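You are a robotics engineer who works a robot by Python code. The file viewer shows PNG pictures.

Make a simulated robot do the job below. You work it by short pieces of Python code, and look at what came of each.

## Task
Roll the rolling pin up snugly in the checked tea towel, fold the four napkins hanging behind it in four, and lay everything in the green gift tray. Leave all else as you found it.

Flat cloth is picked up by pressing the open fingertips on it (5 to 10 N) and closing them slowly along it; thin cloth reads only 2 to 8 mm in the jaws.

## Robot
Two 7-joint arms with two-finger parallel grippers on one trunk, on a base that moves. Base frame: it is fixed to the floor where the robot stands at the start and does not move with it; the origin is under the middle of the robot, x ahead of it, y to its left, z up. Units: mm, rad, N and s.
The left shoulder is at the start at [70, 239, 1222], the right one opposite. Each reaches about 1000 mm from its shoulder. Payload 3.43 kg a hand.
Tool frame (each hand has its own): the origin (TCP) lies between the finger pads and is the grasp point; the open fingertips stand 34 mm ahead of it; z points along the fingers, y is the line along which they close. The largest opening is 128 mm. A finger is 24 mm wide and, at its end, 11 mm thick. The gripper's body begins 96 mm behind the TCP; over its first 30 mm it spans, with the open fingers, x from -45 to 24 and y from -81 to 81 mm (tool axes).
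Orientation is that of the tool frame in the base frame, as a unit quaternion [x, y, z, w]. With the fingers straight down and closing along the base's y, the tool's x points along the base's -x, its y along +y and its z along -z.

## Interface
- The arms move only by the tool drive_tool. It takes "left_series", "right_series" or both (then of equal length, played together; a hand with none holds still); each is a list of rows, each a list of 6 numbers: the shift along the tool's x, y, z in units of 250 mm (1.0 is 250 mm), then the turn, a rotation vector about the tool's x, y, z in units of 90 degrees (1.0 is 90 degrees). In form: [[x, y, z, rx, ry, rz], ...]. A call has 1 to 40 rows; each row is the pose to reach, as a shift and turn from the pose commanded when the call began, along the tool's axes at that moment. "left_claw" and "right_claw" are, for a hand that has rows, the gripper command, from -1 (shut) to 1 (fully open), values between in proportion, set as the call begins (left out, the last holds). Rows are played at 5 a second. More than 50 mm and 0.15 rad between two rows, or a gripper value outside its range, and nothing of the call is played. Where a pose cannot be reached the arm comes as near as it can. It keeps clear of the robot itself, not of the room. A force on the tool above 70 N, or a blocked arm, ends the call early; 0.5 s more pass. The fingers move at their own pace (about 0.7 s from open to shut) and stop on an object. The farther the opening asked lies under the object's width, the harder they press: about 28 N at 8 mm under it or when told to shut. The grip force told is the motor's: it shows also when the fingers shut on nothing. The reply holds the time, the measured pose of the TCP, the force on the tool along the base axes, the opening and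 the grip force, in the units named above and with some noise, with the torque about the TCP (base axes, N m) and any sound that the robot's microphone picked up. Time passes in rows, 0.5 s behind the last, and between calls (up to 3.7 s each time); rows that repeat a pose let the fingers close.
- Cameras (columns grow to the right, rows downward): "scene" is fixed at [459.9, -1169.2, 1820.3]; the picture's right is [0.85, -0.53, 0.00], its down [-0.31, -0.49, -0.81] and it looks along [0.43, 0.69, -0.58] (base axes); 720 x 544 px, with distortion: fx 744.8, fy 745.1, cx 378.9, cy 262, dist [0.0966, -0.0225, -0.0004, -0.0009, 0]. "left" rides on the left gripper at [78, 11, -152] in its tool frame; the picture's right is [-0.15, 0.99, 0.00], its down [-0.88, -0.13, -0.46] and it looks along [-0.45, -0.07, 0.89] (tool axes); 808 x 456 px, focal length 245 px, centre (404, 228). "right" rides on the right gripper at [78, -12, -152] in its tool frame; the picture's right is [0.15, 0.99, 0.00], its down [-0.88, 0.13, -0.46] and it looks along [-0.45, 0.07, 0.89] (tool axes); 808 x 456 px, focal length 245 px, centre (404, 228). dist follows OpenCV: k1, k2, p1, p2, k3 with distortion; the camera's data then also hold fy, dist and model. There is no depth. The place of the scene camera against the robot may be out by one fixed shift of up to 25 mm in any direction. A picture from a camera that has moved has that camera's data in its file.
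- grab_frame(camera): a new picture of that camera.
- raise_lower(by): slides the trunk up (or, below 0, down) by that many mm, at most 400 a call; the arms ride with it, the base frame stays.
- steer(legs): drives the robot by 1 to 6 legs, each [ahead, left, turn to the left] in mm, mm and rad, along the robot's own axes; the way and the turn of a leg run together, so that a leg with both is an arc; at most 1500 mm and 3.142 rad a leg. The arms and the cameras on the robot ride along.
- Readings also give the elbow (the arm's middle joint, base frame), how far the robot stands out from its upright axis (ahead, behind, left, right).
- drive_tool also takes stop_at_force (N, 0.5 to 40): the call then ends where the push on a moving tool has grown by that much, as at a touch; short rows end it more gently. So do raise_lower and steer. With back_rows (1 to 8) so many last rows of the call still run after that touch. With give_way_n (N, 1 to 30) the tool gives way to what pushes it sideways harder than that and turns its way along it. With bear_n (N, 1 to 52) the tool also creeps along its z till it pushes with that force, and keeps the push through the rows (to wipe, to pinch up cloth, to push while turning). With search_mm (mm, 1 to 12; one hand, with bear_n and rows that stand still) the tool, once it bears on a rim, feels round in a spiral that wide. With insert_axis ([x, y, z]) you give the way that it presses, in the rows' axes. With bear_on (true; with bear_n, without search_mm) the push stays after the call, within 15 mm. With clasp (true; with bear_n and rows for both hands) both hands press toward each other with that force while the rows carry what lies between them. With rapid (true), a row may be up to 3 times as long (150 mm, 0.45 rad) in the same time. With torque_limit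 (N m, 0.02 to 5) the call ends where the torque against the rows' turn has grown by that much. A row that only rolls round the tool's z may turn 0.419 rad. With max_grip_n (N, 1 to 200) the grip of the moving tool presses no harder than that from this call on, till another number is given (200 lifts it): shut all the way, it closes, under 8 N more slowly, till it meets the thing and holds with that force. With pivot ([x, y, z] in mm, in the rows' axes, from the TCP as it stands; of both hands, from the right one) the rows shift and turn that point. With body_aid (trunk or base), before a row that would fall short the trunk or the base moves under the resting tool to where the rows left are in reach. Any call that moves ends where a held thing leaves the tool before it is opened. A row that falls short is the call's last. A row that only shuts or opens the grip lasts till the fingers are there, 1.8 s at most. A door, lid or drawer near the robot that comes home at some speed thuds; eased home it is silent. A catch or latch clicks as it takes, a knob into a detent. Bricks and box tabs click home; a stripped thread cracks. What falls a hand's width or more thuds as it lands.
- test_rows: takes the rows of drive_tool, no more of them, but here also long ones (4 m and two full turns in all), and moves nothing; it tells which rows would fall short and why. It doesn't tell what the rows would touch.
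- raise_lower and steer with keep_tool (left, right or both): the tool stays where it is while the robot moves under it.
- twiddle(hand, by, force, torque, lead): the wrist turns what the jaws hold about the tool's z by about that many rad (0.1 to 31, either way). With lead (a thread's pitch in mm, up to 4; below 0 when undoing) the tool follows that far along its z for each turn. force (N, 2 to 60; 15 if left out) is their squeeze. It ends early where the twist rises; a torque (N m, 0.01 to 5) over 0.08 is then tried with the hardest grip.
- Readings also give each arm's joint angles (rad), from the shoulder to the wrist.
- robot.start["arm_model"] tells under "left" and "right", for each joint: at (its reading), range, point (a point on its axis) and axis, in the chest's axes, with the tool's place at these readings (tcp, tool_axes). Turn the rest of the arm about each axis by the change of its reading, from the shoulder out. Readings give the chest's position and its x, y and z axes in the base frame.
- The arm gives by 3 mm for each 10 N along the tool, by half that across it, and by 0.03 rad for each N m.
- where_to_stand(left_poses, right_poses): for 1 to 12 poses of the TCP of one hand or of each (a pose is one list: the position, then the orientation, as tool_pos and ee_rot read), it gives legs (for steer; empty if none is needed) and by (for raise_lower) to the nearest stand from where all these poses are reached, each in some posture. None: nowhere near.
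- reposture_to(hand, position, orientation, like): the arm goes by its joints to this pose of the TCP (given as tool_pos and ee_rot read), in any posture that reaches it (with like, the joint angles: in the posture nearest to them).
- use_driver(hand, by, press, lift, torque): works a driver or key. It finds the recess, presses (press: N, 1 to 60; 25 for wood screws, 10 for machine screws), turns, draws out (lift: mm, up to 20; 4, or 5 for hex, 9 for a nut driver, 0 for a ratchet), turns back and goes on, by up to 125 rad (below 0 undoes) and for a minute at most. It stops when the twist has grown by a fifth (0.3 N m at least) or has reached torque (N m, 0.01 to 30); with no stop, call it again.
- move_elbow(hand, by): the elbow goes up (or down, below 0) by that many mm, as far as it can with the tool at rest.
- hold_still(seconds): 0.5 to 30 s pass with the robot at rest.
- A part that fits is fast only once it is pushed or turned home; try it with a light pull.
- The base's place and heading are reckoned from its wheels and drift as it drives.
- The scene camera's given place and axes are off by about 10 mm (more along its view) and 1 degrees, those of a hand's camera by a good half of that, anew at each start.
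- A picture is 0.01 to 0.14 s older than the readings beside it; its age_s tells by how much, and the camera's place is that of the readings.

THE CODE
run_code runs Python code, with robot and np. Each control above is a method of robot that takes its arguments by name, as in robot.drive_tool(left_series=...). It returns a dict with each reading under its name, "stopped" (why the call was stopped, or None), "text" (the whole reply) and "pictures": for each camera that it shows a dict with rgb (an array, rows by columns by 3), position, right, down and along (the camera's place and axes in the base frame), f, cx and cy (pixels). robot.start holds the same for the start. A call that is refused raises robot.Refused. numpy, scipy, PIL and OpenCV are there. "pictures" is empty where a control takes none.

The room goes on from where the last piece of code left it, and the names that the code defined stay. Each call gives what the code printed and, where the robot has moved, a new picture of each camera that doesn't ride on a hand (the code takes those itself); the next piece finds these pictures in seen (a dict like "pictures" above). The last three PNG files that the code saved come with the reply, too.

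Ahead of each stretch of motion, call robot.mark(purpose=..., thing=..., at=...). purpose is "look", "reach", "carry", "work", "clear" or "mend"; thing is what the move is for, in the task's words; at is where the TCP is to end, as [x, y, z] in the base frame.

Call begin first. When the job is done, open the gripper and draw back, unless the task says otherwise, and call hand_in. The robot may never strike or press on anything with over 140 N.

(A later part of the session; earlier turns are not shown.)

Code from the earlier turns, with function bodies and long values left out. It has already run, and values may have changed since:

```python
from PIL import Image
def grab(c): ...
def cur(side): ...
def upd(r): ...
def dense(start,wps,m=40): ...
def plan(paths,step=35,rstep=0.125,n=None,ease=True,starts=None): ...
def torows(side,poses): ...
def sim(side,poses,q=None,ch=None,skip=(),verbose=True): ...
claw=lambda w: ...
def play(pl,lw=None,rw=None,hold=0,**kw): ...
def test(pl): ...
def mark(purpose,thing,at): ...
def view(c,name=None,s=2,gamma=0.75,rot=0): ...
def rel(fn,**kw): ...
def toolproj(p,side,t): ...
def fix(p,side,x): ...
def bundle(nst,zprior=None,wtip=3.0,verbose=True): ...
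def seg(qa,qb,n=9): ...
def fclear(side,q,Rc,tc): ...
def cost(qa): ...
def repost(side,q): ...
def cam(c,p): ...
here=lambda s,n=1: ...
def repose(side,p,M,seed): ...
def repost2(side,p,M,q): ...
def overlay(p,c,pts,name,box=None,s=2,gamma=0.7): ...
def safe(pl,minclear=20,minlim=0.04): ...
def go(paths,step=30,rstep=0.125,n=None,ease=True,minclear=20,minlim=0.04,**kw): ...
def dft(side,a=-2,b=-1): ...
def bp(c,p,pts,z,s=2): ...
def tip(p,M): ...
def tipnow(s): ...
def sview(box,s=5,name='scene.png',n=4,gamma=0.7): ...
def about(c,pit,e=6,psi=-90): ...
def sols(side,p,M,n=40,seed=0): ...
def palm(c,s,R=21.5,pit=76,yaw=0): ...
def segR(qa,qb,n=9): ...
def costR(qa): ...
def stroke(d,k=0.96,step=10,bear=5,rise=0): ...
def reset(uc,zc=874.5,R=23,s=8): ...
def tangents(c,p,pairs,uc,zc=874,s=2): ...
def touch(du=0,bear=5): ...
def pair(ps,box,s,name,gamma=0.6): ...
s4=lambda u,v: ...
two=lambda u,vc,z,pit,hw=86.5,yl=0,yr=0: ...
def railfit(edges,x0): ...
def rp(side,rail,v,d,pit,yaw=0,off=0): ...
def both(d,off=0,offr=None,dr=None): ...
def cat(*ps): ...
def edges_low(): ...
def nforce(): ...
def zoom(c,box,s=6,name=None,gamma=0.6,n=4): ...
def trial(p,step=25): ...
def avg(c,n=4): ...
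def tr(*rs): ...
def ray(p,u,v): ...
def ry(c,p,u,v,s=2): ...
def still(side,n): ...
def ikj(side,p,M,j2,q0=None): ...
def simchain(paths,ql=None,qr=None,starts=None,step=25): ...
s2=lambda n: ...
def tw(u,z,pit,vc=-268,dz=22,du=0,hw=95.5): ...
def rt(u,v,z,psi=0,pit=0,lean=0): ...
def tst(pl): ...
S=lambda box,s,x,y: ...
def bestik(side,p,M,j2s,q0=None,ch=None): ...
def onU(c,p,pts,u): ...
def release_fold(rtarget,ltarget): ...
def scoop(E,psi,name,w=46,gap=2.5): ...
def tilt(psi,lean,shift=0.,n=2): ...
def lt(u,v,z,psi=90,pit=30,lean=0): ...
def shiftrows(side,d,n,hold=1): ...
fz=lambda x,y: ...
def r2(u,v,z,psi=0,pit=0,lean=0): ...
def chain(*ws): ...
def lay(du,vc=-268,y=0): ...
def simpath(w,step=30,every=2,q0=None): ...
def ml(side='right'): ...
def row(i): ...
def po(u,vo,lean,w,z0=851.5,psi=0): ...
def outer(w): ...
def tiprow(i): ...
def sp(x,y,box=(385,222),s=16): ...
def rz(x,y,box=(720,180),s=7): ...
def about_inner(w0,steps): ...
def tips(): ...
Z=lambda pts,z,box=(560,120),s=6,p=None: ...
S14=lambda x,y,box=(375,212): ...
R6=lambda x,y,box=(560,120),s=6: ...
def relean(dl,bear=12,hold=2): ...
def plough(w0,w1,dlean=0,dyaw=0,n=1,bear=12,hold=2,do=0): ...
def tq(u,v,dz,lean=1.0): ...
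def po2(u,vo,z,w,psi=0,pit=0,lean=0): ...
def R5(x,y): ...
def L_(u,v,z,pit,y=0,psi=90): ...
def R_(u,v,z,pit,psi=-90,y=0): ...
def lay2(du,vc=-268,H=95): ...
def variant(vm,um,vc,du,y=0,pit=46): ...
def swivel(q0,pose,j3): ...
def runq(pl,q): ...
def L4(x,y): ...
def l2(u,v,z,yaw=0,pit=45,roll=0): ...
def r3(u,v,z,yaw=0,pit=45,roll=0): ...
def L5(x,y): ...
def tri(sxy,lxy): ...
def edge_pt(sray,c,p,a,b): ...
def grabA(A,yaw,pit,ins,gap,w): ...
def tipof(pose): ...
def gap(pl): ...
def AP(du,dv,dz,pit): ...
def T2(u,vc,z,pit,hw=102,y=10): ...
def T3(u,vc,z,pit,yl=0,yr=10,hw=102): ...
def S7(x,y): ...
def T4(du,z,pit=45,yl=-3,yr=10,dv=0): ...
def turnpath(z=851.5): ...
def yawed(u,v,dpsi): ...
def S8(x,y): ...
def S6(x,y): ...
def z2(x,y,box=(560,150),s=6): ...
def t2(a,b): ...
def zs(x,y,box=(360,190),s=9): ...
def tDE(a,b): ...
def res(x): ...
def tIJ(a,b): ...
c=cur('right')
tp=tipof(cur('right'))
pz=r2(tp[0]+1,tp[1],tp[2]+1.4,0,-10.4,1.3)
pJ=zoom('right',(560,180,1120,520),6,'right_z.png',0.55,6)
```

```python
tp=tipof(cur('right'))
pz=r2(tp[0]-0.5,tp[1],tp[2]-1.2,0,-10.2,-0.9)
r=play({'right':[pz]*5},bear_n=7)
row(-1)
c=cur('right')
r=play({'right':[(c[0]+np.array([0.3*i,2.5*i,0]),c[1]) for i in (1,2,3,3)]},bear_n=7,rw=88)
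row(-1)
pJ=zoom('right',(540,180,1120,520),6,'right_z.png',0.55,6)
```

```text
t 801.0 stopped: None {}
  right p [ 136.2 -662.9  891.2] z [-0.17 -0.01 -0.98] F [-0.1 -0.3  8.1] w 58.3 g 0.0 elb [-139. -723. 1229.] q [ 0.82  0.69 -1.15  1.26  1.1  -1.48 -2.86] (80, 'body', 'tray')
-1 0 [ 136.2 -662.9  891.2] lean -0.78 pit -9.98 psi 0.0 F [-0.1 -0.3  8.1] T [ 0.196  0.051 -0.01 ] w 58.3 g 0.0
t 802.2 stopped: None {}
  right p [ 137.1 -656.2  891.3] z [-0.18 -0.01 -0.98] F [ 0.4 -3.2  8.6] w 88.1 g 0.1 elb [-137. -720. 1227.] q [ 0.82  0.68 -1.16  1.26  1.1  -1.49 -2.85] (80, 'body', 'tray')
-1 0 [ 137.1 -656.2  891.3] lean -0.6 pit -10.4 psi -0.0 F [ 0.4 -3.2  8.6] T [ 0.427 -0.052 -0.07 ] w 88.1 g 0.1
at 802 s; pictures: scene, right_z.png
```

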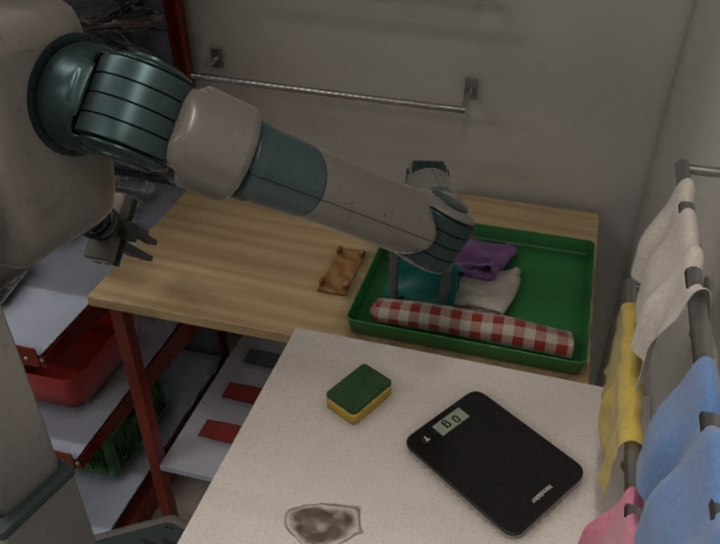

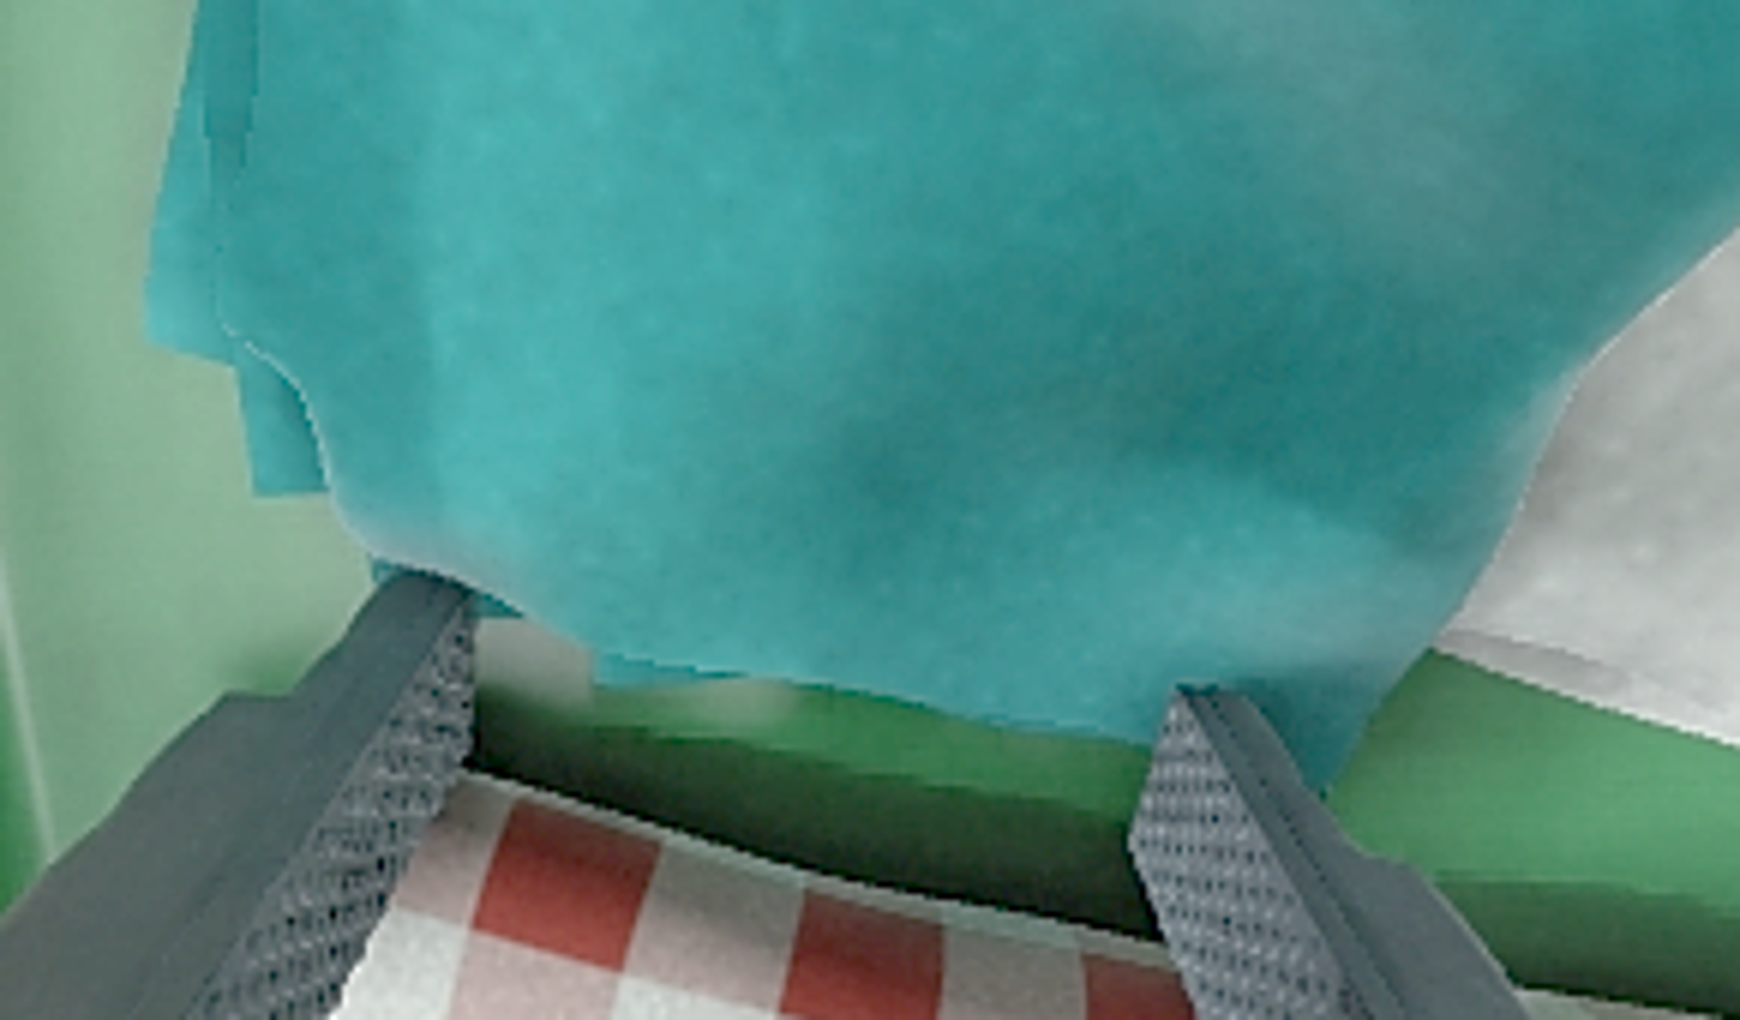

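```python
c=cur('right')
r=play({'right':[(c[0]+np.array([0.4*i,3.7*i,0]),c[1]) for i in (1,2,3,3)]},bear_n=7,rw=108)
row(-1)
pJ=zoom('right',(520,160,1140,520),5,'right_z.png',0.55,6)
```

```text
t 803.4 stopped: None {}
  right p [ 138.3 -644.1  891.3] z [-0.18 -0.01 -0.98] F [-0.  -2.7  7.1] w 107.9 g 0.1 elb [-135. -717. 1225.] q [ 0.81  0.67 -1.16  1.28  1.09 -1.49 -2.82] (80, 'body', 'tray')
-1 0 [ 138.3 -644.1  891.3] lean -0.58 pit -10.15 psi -0.0 F [-0.  -2.7  7.1] T [ 0.447 -0.016 -0.06 ] w 107.9 g 0.1
at 803 s; pictures: scene, right_z.png
```

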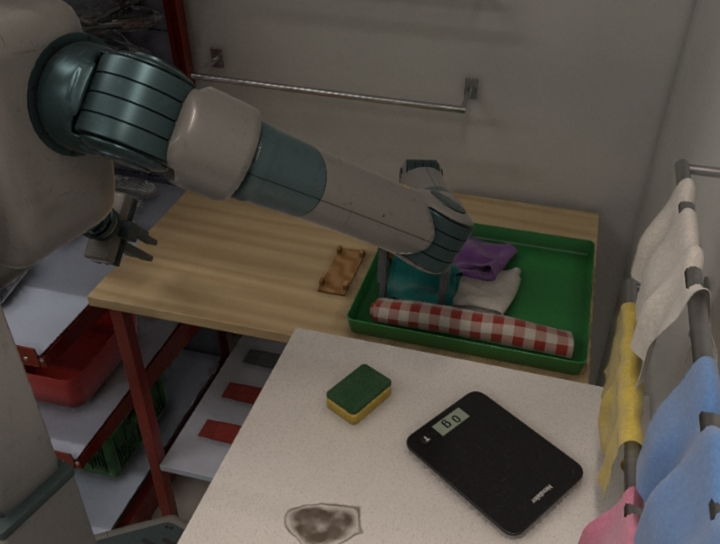

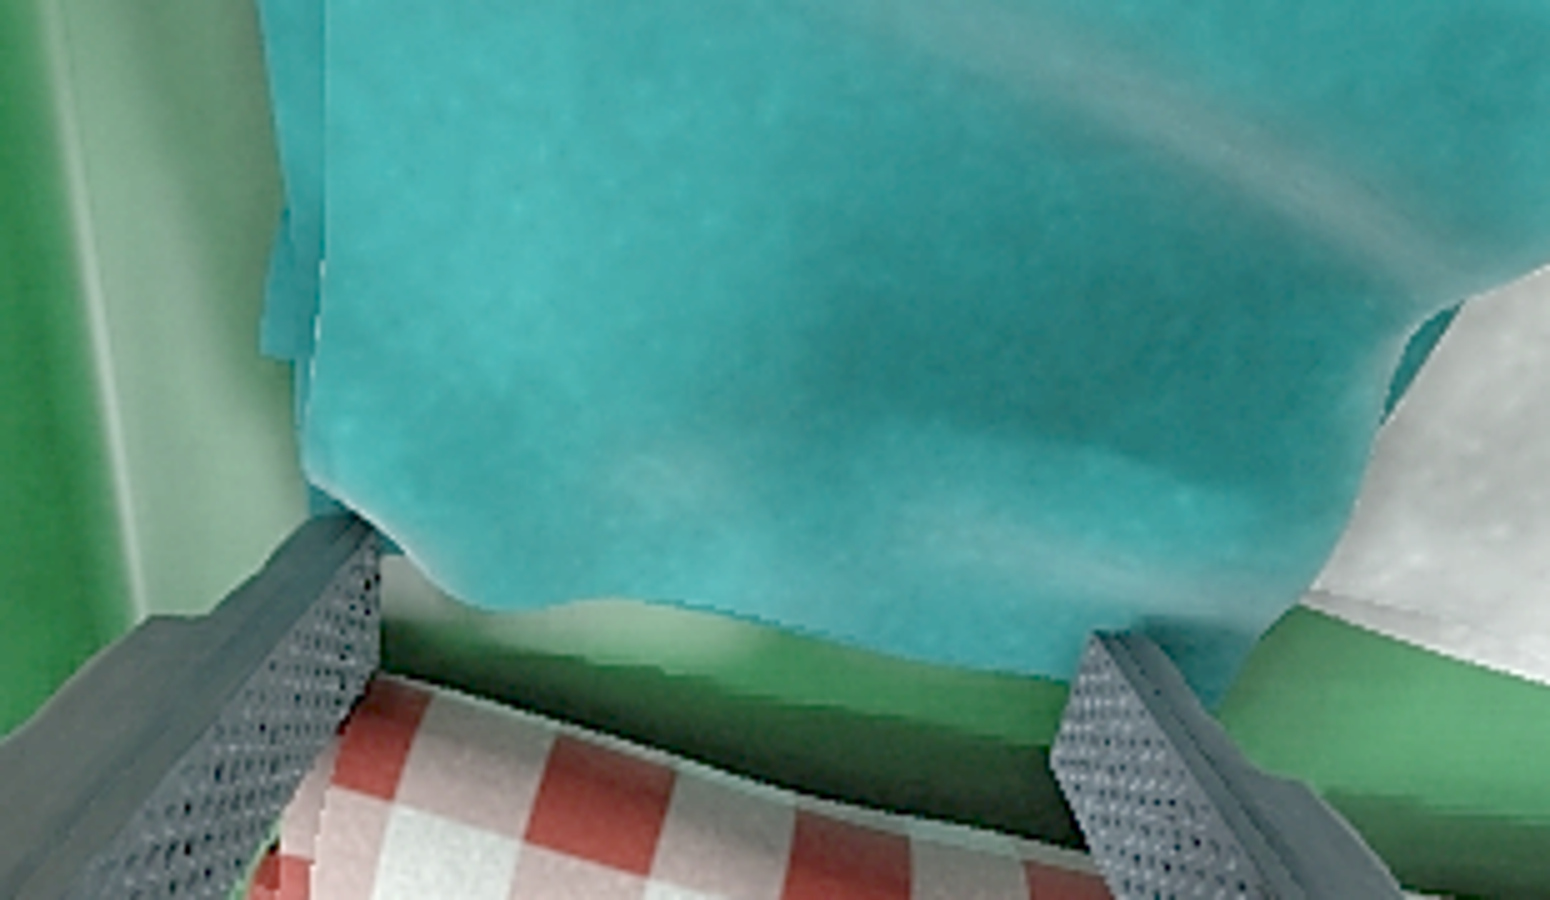

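```python
mark('clear','teal napkin',(165,-644,975))
tp=tipof(cur('right'));print(tp)
r=go({'right':[r2(tp[0]+0.5,tp[1],866,0,-10,0),r2(tp[0]+5,tp[1],890,0,-9,0),r2(160,-644,940,0,-2,0)]},step=18,minclear=0)
pK=view('right')
zoom('right',(560,100,1100,570),6,'right_z.png',0.55,6)
pS=sview((335,200,600,360),5)
```

```text
[ 132.27543116 -644.42948678  857.83954484]
 sim right 6 q [ 0.86  0.76 -1.1   1.48  1.1  -1.51 -2.75] elb [-150. -746. 1256.] err 0.0 lim 0.17 (86, 'body', 'tray')
t 805.0 stopped: None {}
  right p [ 161.  -643.6  971.3] z [-0.04 -0.01 -1.  ] F [ 1.  -1.1  0.5] w 108.1 g 0.1 elb [-149. -747. 1255.] q [ 0.86  0.76 -1.1   1.5   1.09 -1.52 -2.73] (90, 'up', 'rwall')
at 805 s; pictures: scene, right.png, right_z.png, scene.png
```

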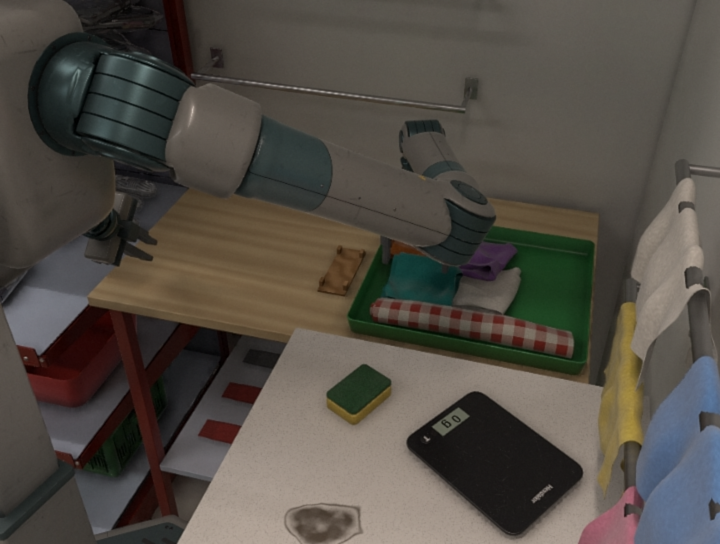

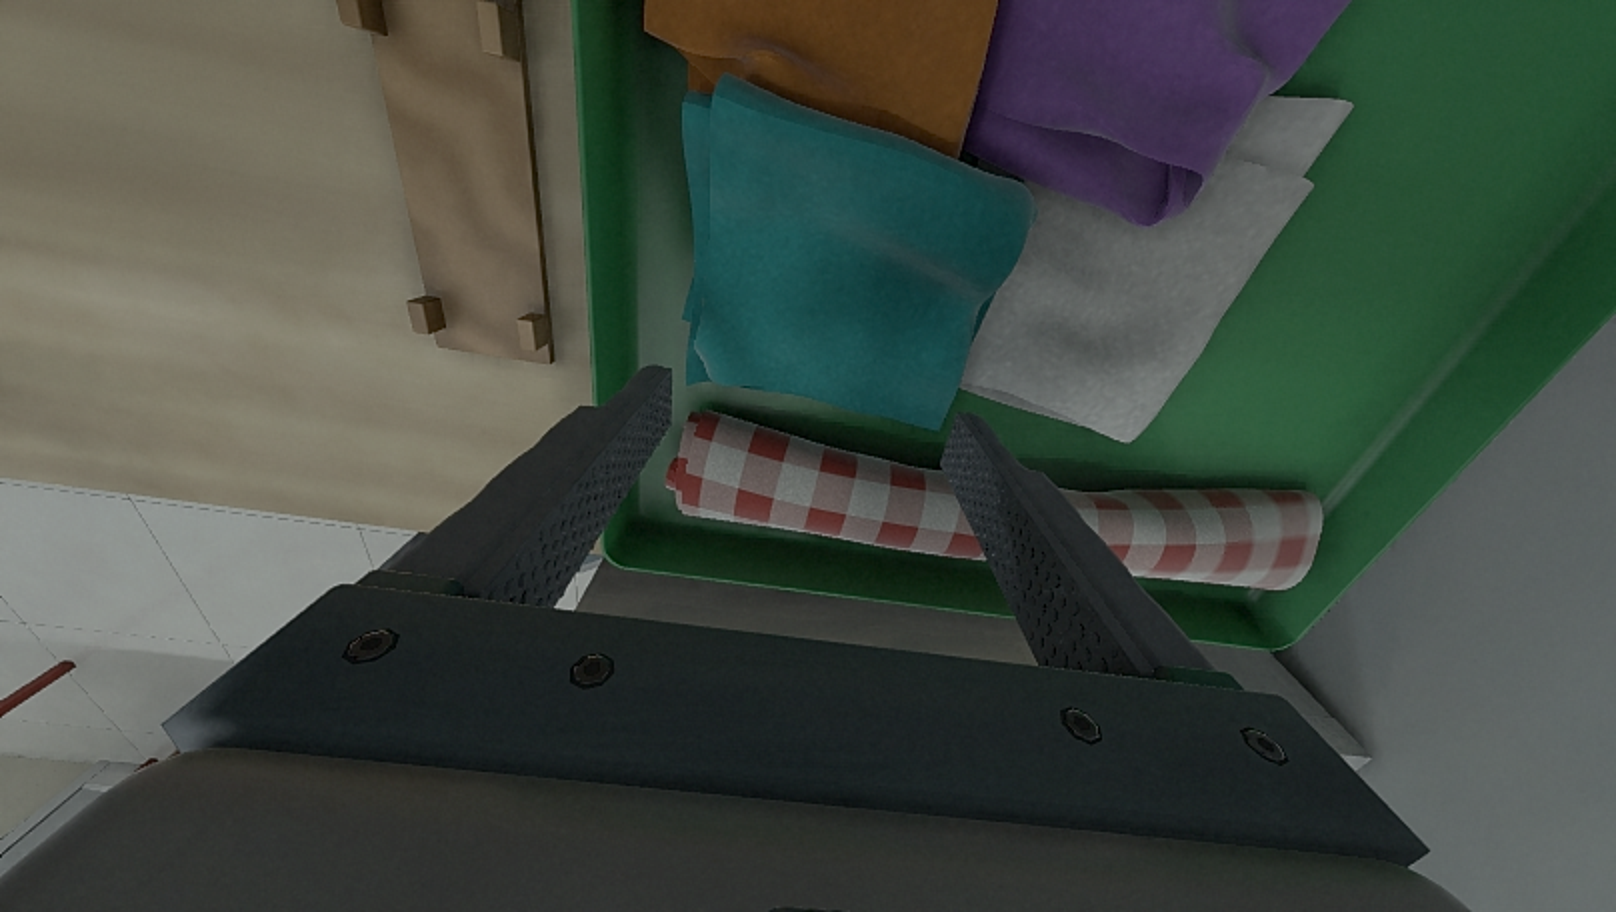

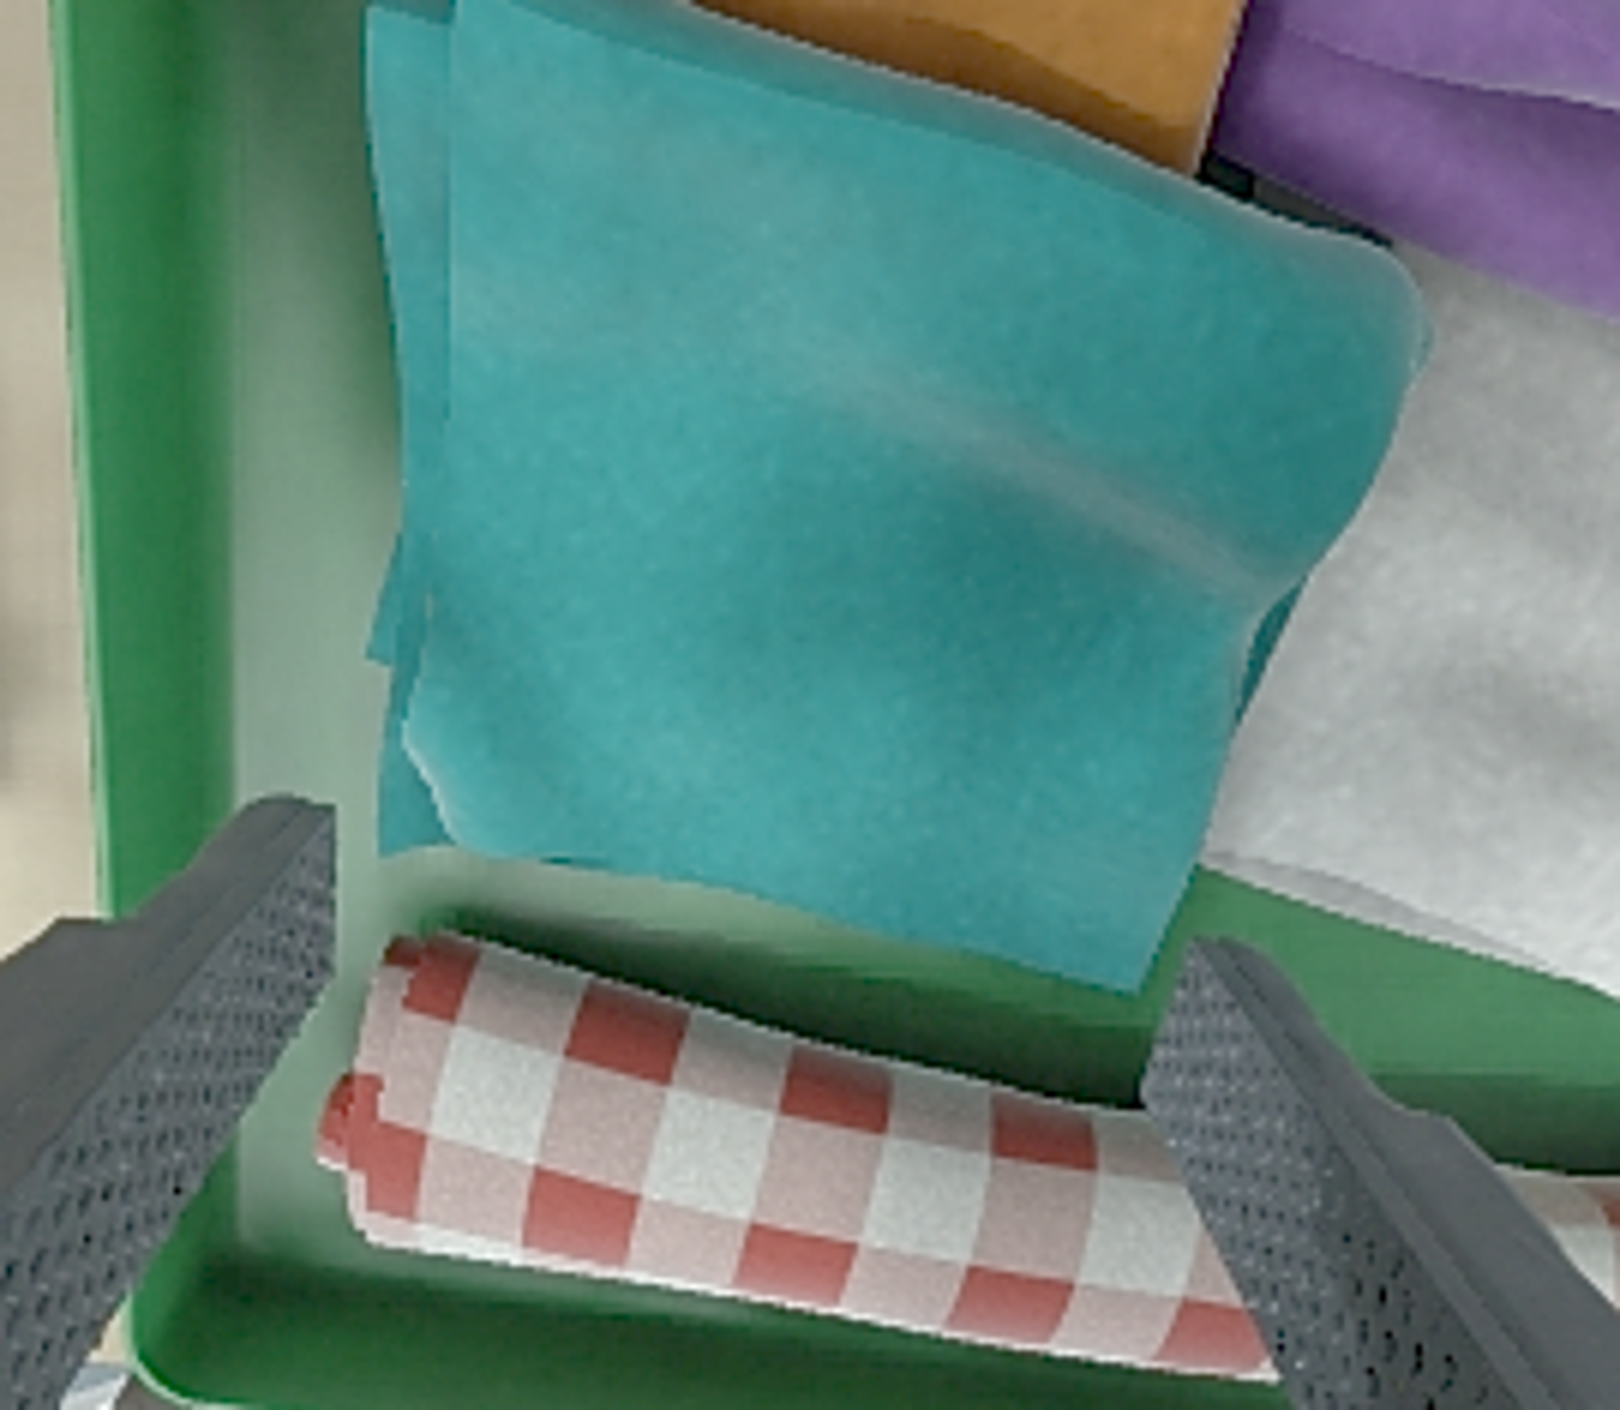

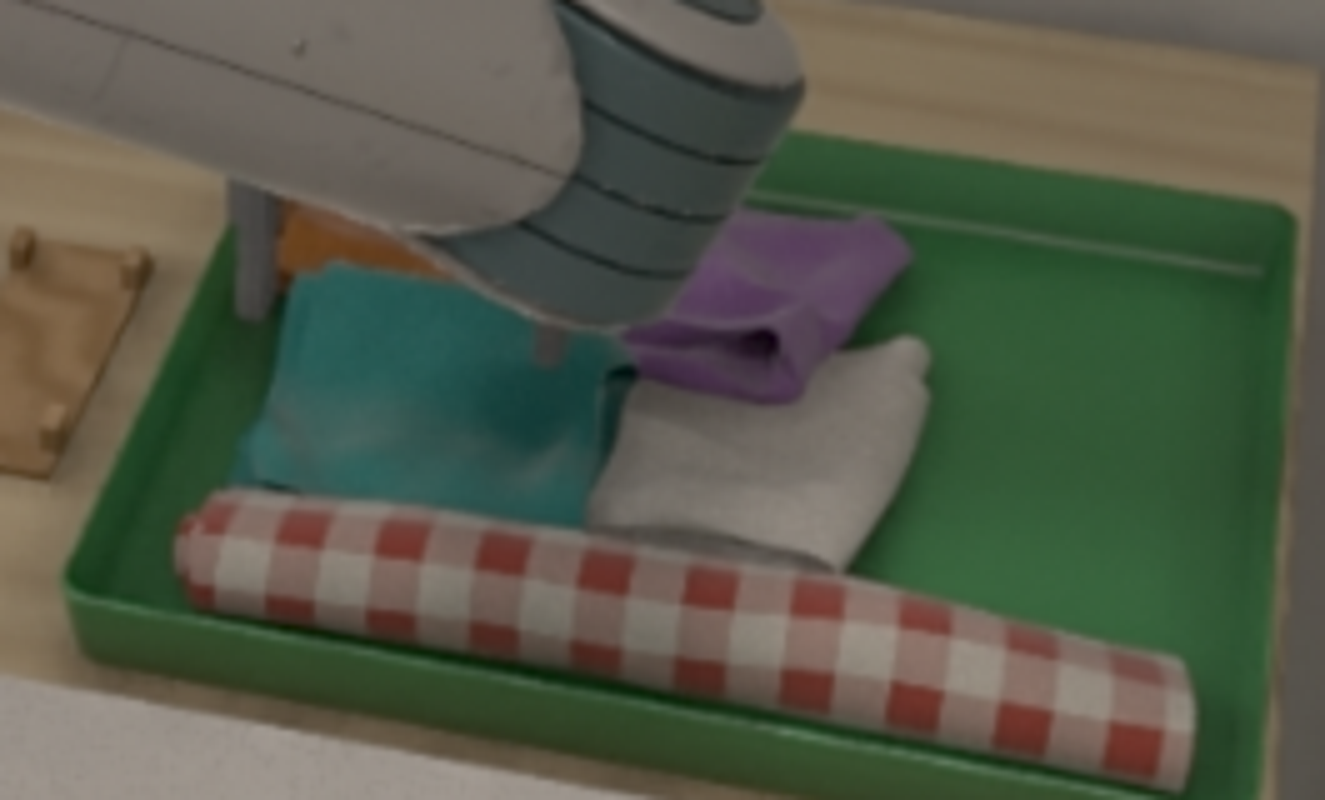

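```python
mark('clear','green gift tray',(205,-650,1075))
r=go({'right':[r2(212,-650,1040,0,10,0)]},step=30,minclear=20,rw=128,max_grip_n=200)
pL=view('right')
zoom('right',(600,20,1300,620),5,'right_z.png',0.6,8)
pS=sview((335,200,600,360),5)
```

```text
sim right 5 q [ 0.95  0.82 -1.02  1.62  1.09 -1.5  -2.7 ] elb [-152. -767. 1291.] err 0.0 lim 0.27 (71, 'up', 'rwall')
t 806.5 stopped: None {}
  right p [ 206.5 -649.3 1071. ] z [ 0.17 -0.01 -0.99] F [ 0.3 -0.9  1. ] w 128.0 g 0.1 elb [-151. -768. 1290.] q [ 0.95  0.82 -1.02  1.64  1.08 -1.5  -2.68] (70, 'up', 'rwall')
at 806 s; pictures: scene, right.png, right_z.png, scene.png
```

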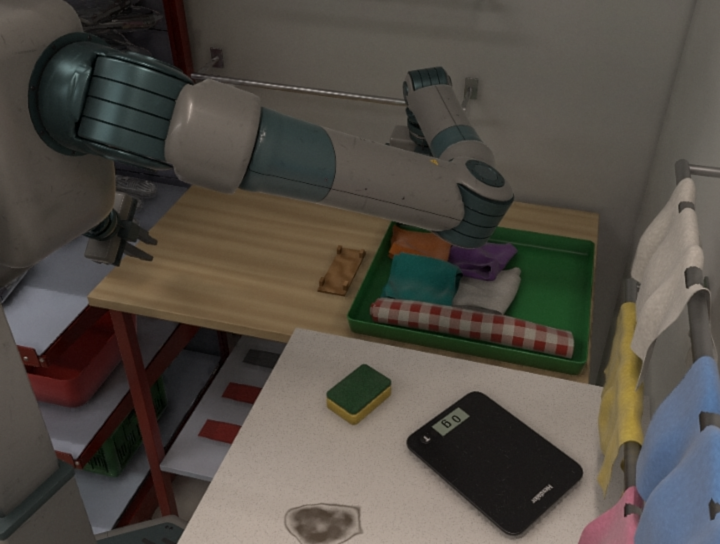

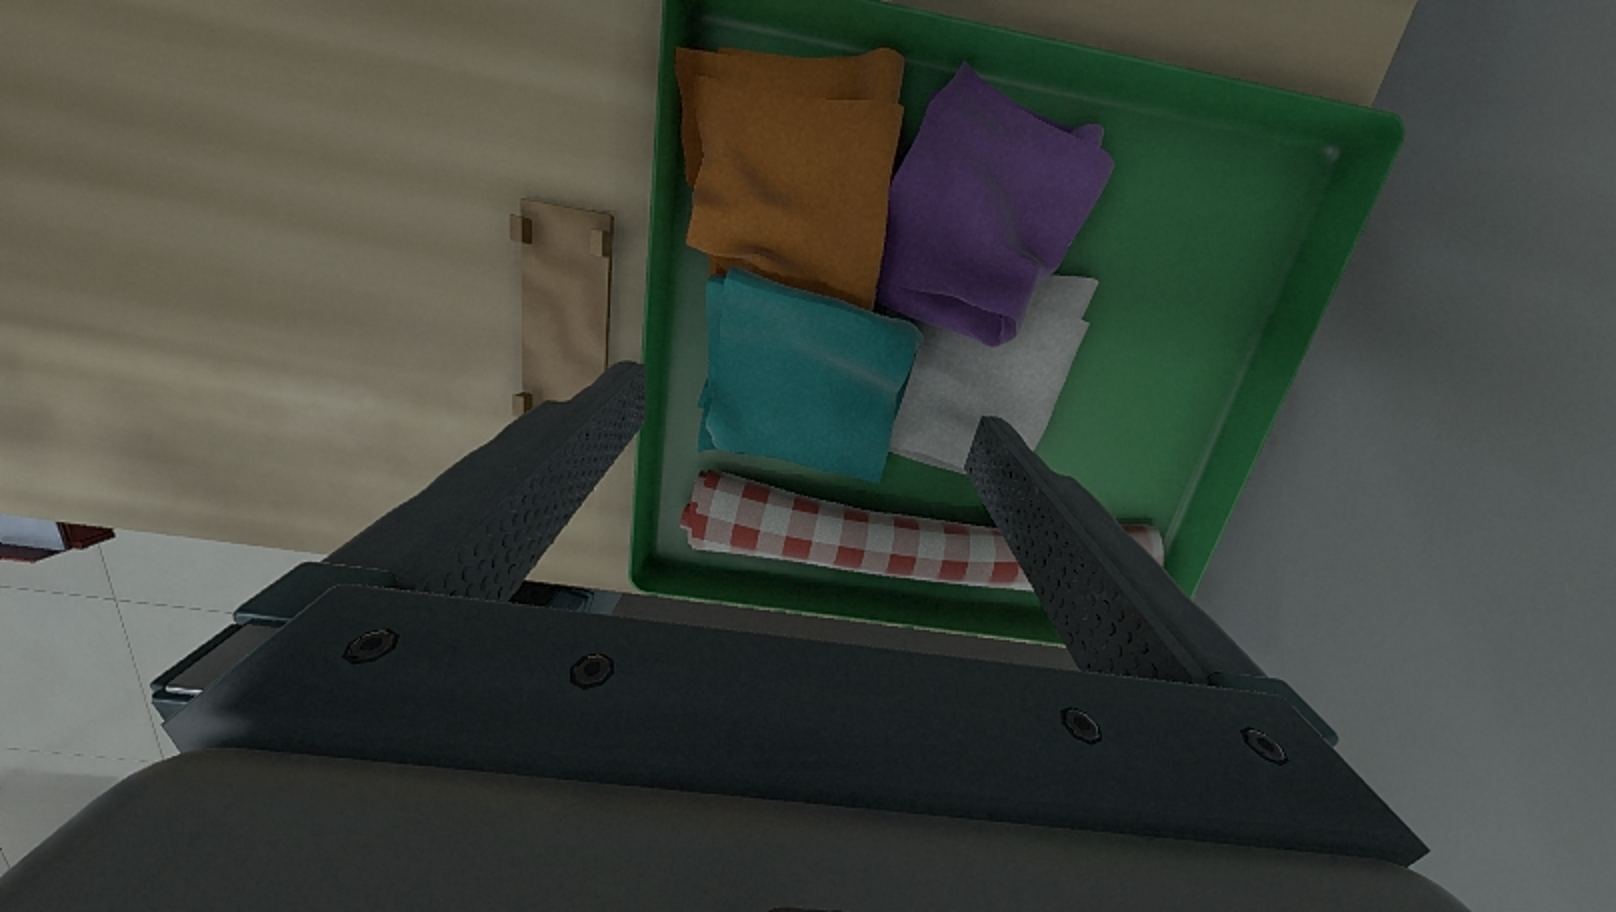

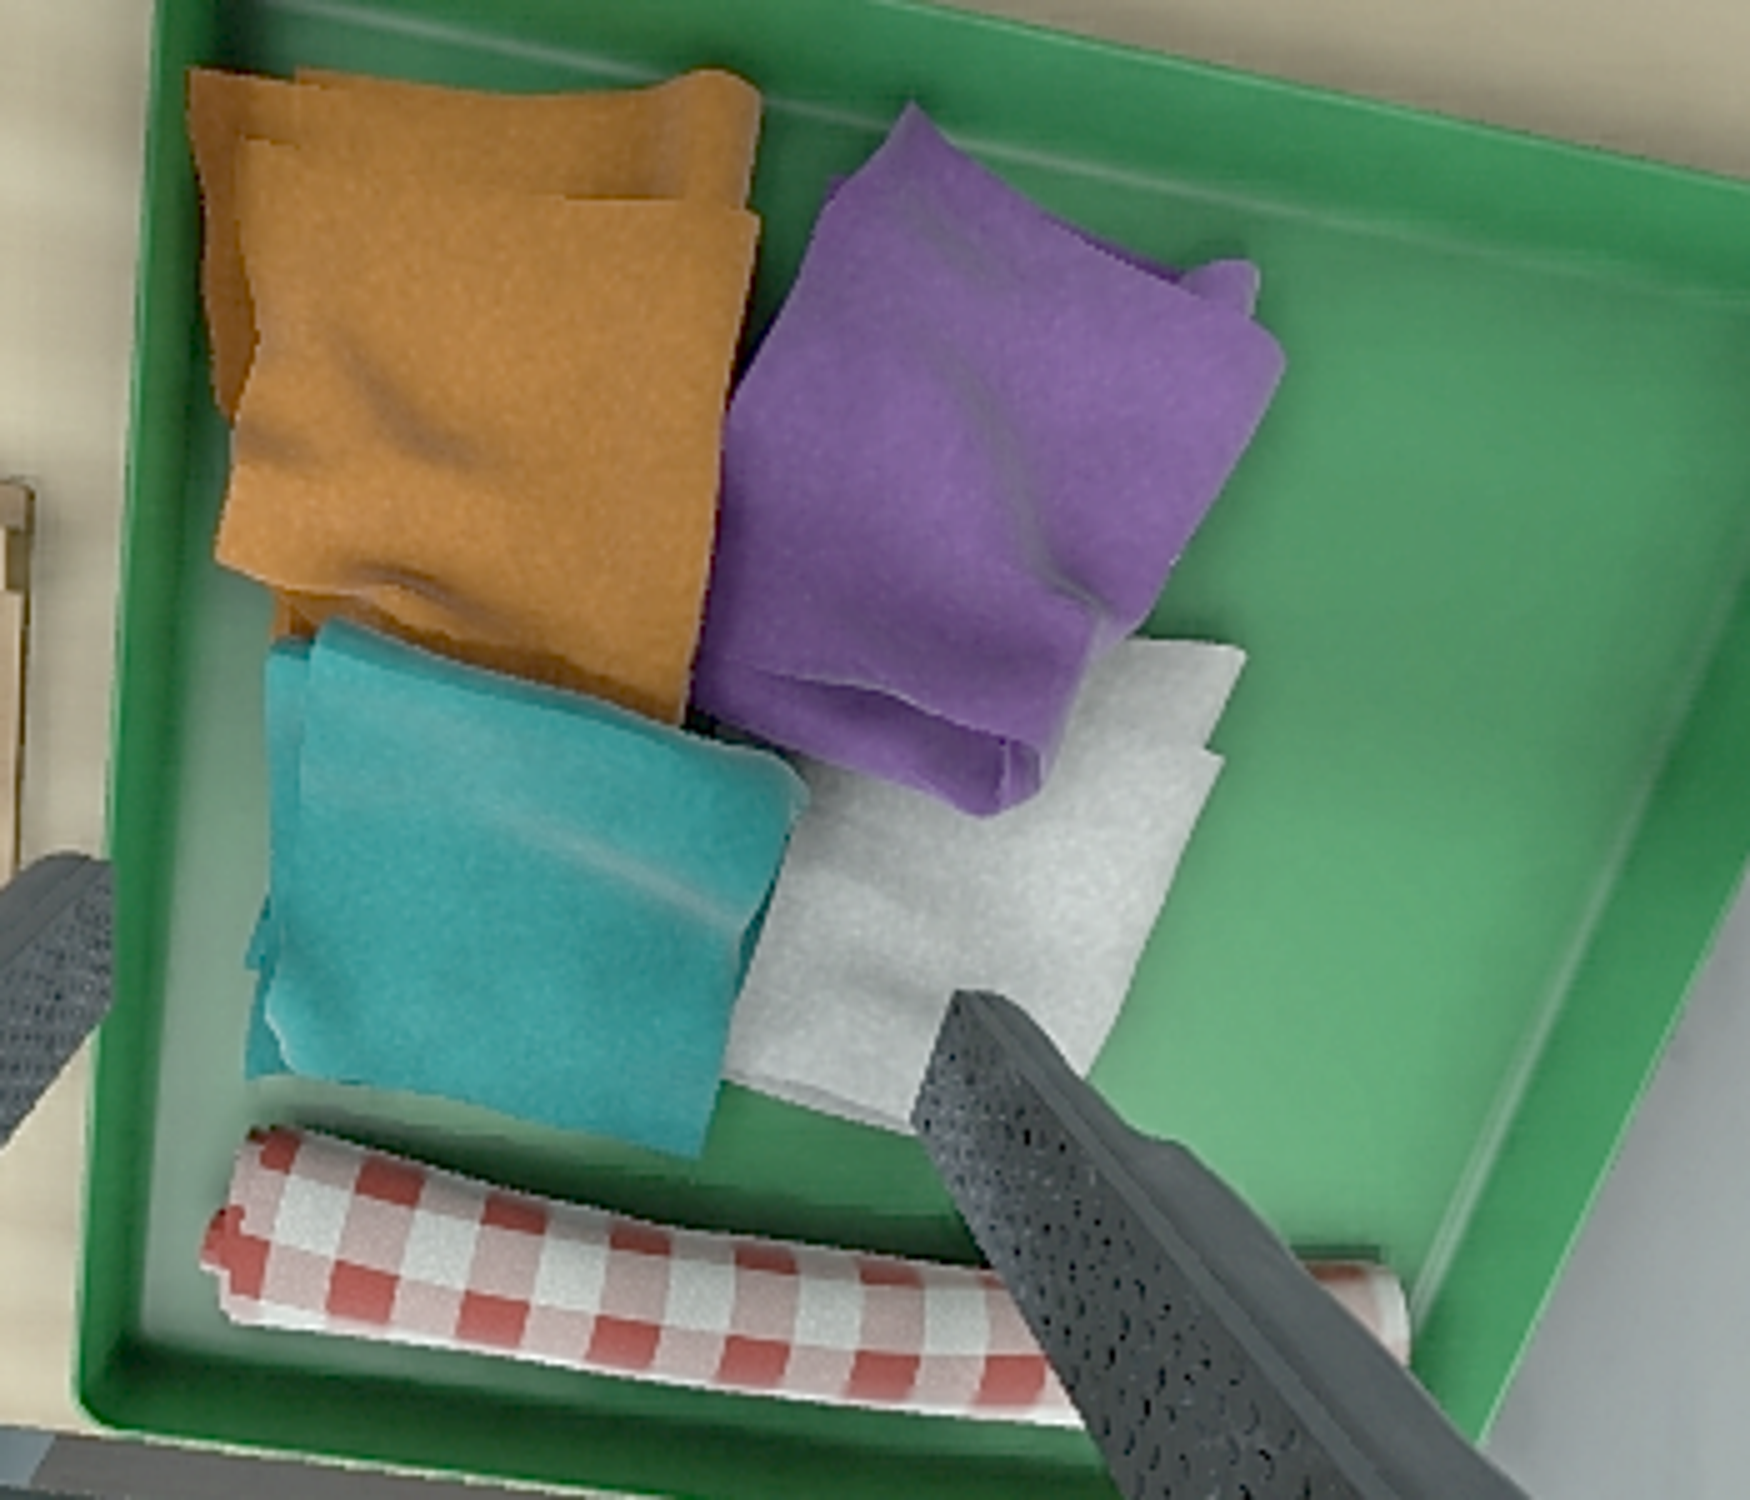

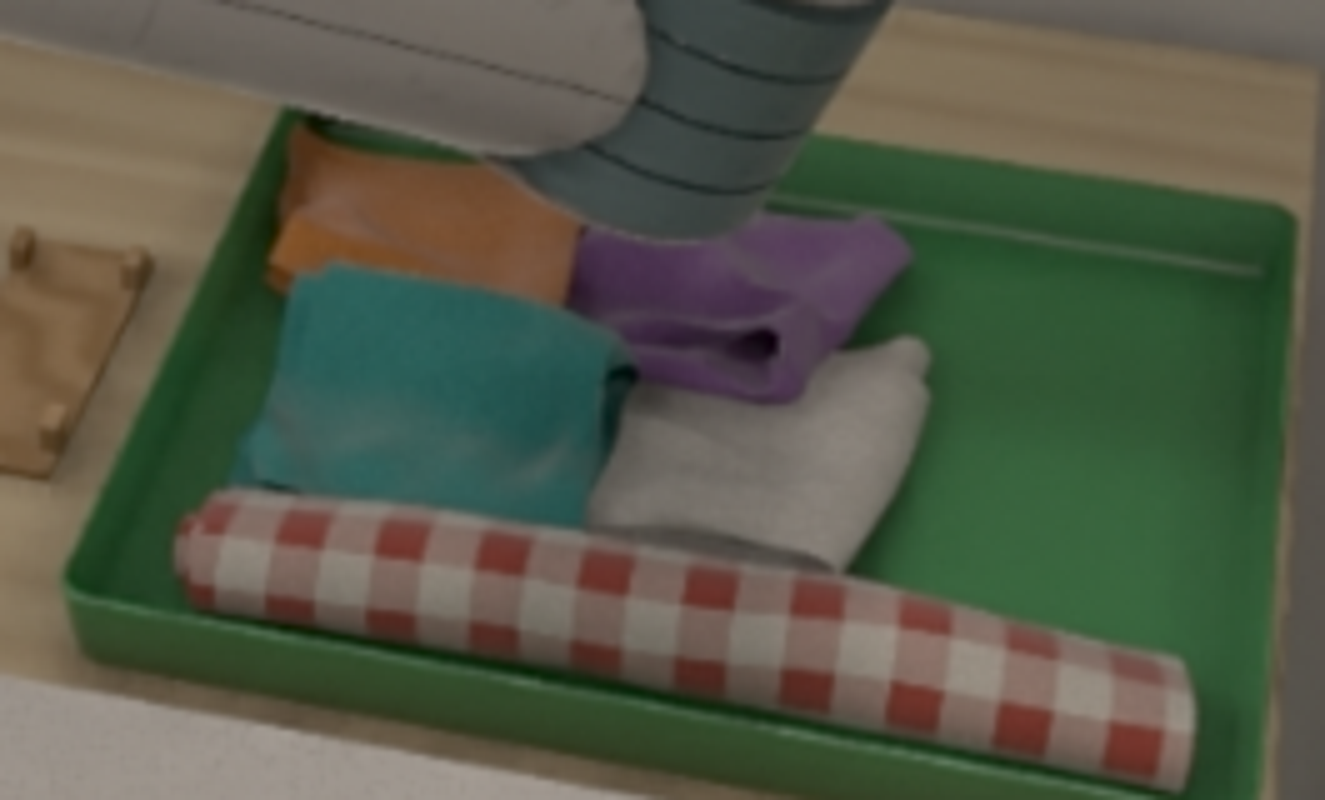

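```python
bx=(600,20)
Q={'orange':[(192,72),(755,85),(680,725),(275,640)],'purple':[(912,103),(1283,355),(1010,812),(690,700)],'teal':[(325,620),(808,790),(697,1155),(247,1078)]}
for k,v in Q.items():
    P=bp('right',pL,[z2(*a,box=bx,s=5) for a in v],868)[:,:2]
    print(k,P.tolist(),'sides',np.linalg.norm(P-np.roll(P,1,0),axis=1).round(0))
mark('clear','green gift tray',(70,-440,1085))
pl=plan({'right':[r2(90,-440,1050,0,20,0)]},step=38,rstep=0.12)
ok=safe(pl,25)
print(ok)
if ok:
    pl['left']=[cur('left')]*len(pl['right'])
    r=play(pl,lw=128,max_grip_n=200)
pS=sview((335,200,600,360),5)
```

```text
orange [[386.6, -544.8], [406.4, -679.4], [257.2, -690.2], [261.8, -576.7]] sides [129. 136. 150. 114.]
purple [[409.1, -718.2], [371.9, -827.6], [248.4, -788.8], [264.1, -691.7]] sides [147. 116. 129.  98.]
teal [[269.0, -589.6], [245.4, -729.7], [132.1, -720.3], [136.4, -580.3]] sides [133. 142. 114. 140.]
 sim right 8 q [ 0.78  0.72 -1.13  2.32  0.73 -1.7  -2.04] elb [-157. -731. 1226.] err 0.0 lim 0.19 (68, 'up', 'rwall')
True
t 808.6 stopped: None {}
  right p [  77.8 -439.5 1078.9] z [ 0.34 -0.   -0.94] F [ 0.2 -2.   1.2] w 128.0 g 0.2 elb [-155. -729. 1225.] q [ 0.78  0.72 -1.14  2.33  0.72 -1.71 -2.03] (108, 'up', 'rwall')
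  left p [  48.9 -112.   958.8] z [ 0.64  0.   -0.77] F [-1.4  0.2 -0.7] w 127.8 g 0.1 elb [-367.   83. 1053.] q [-0.4   0.05 -0.46  2.31 -0.54 -1.34 -0.98] (65, 'cam', 'shA')
at 809 s; pictures: scene, scene.png
```

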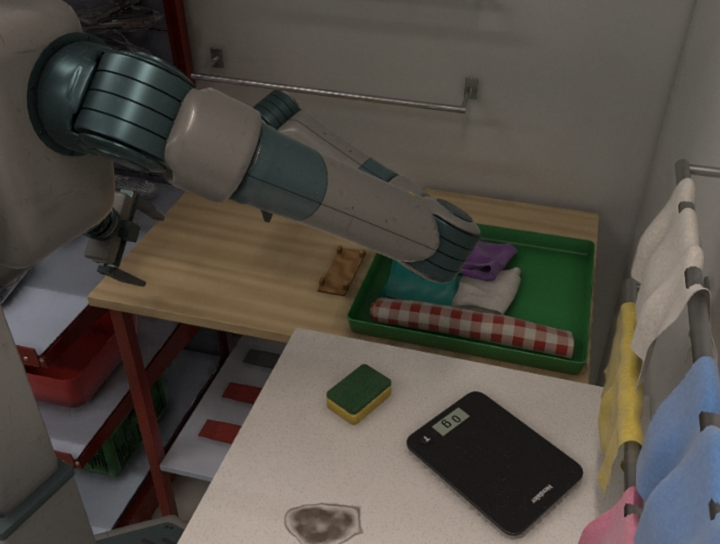

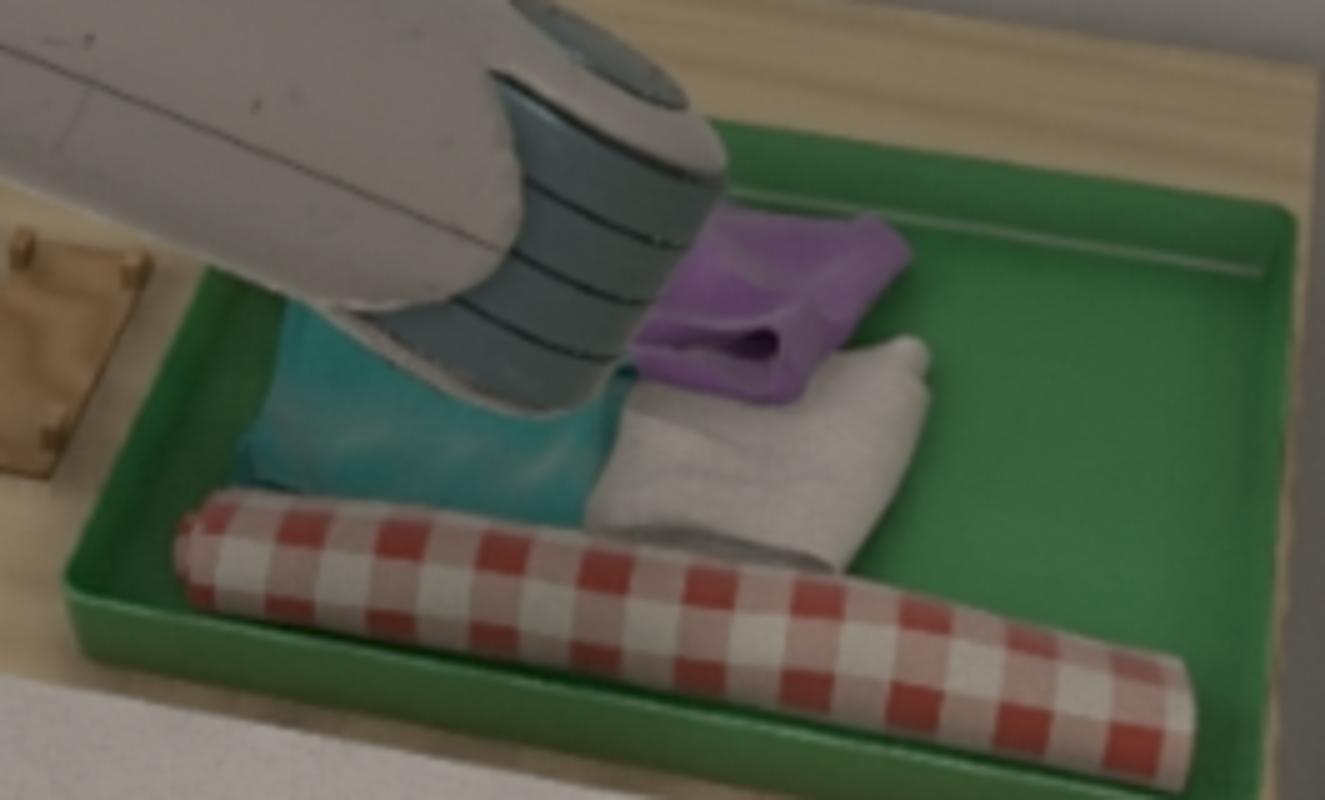

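```python
a=robot.start['pictures']['scene']['rgb'];b=np.mean([grab('scene')['rgb'] for i in range(4)],axis=0)
im=np.concatenate([a,b],axis=1)/255.
Image.fromarray((im**0.75*255).astype(np.uint8)).resize((1944,734),Image.BICUBIC).save('cmp.png')
view('right');
```

```text
at 809 s; pictures: cmp.png, right.png
```

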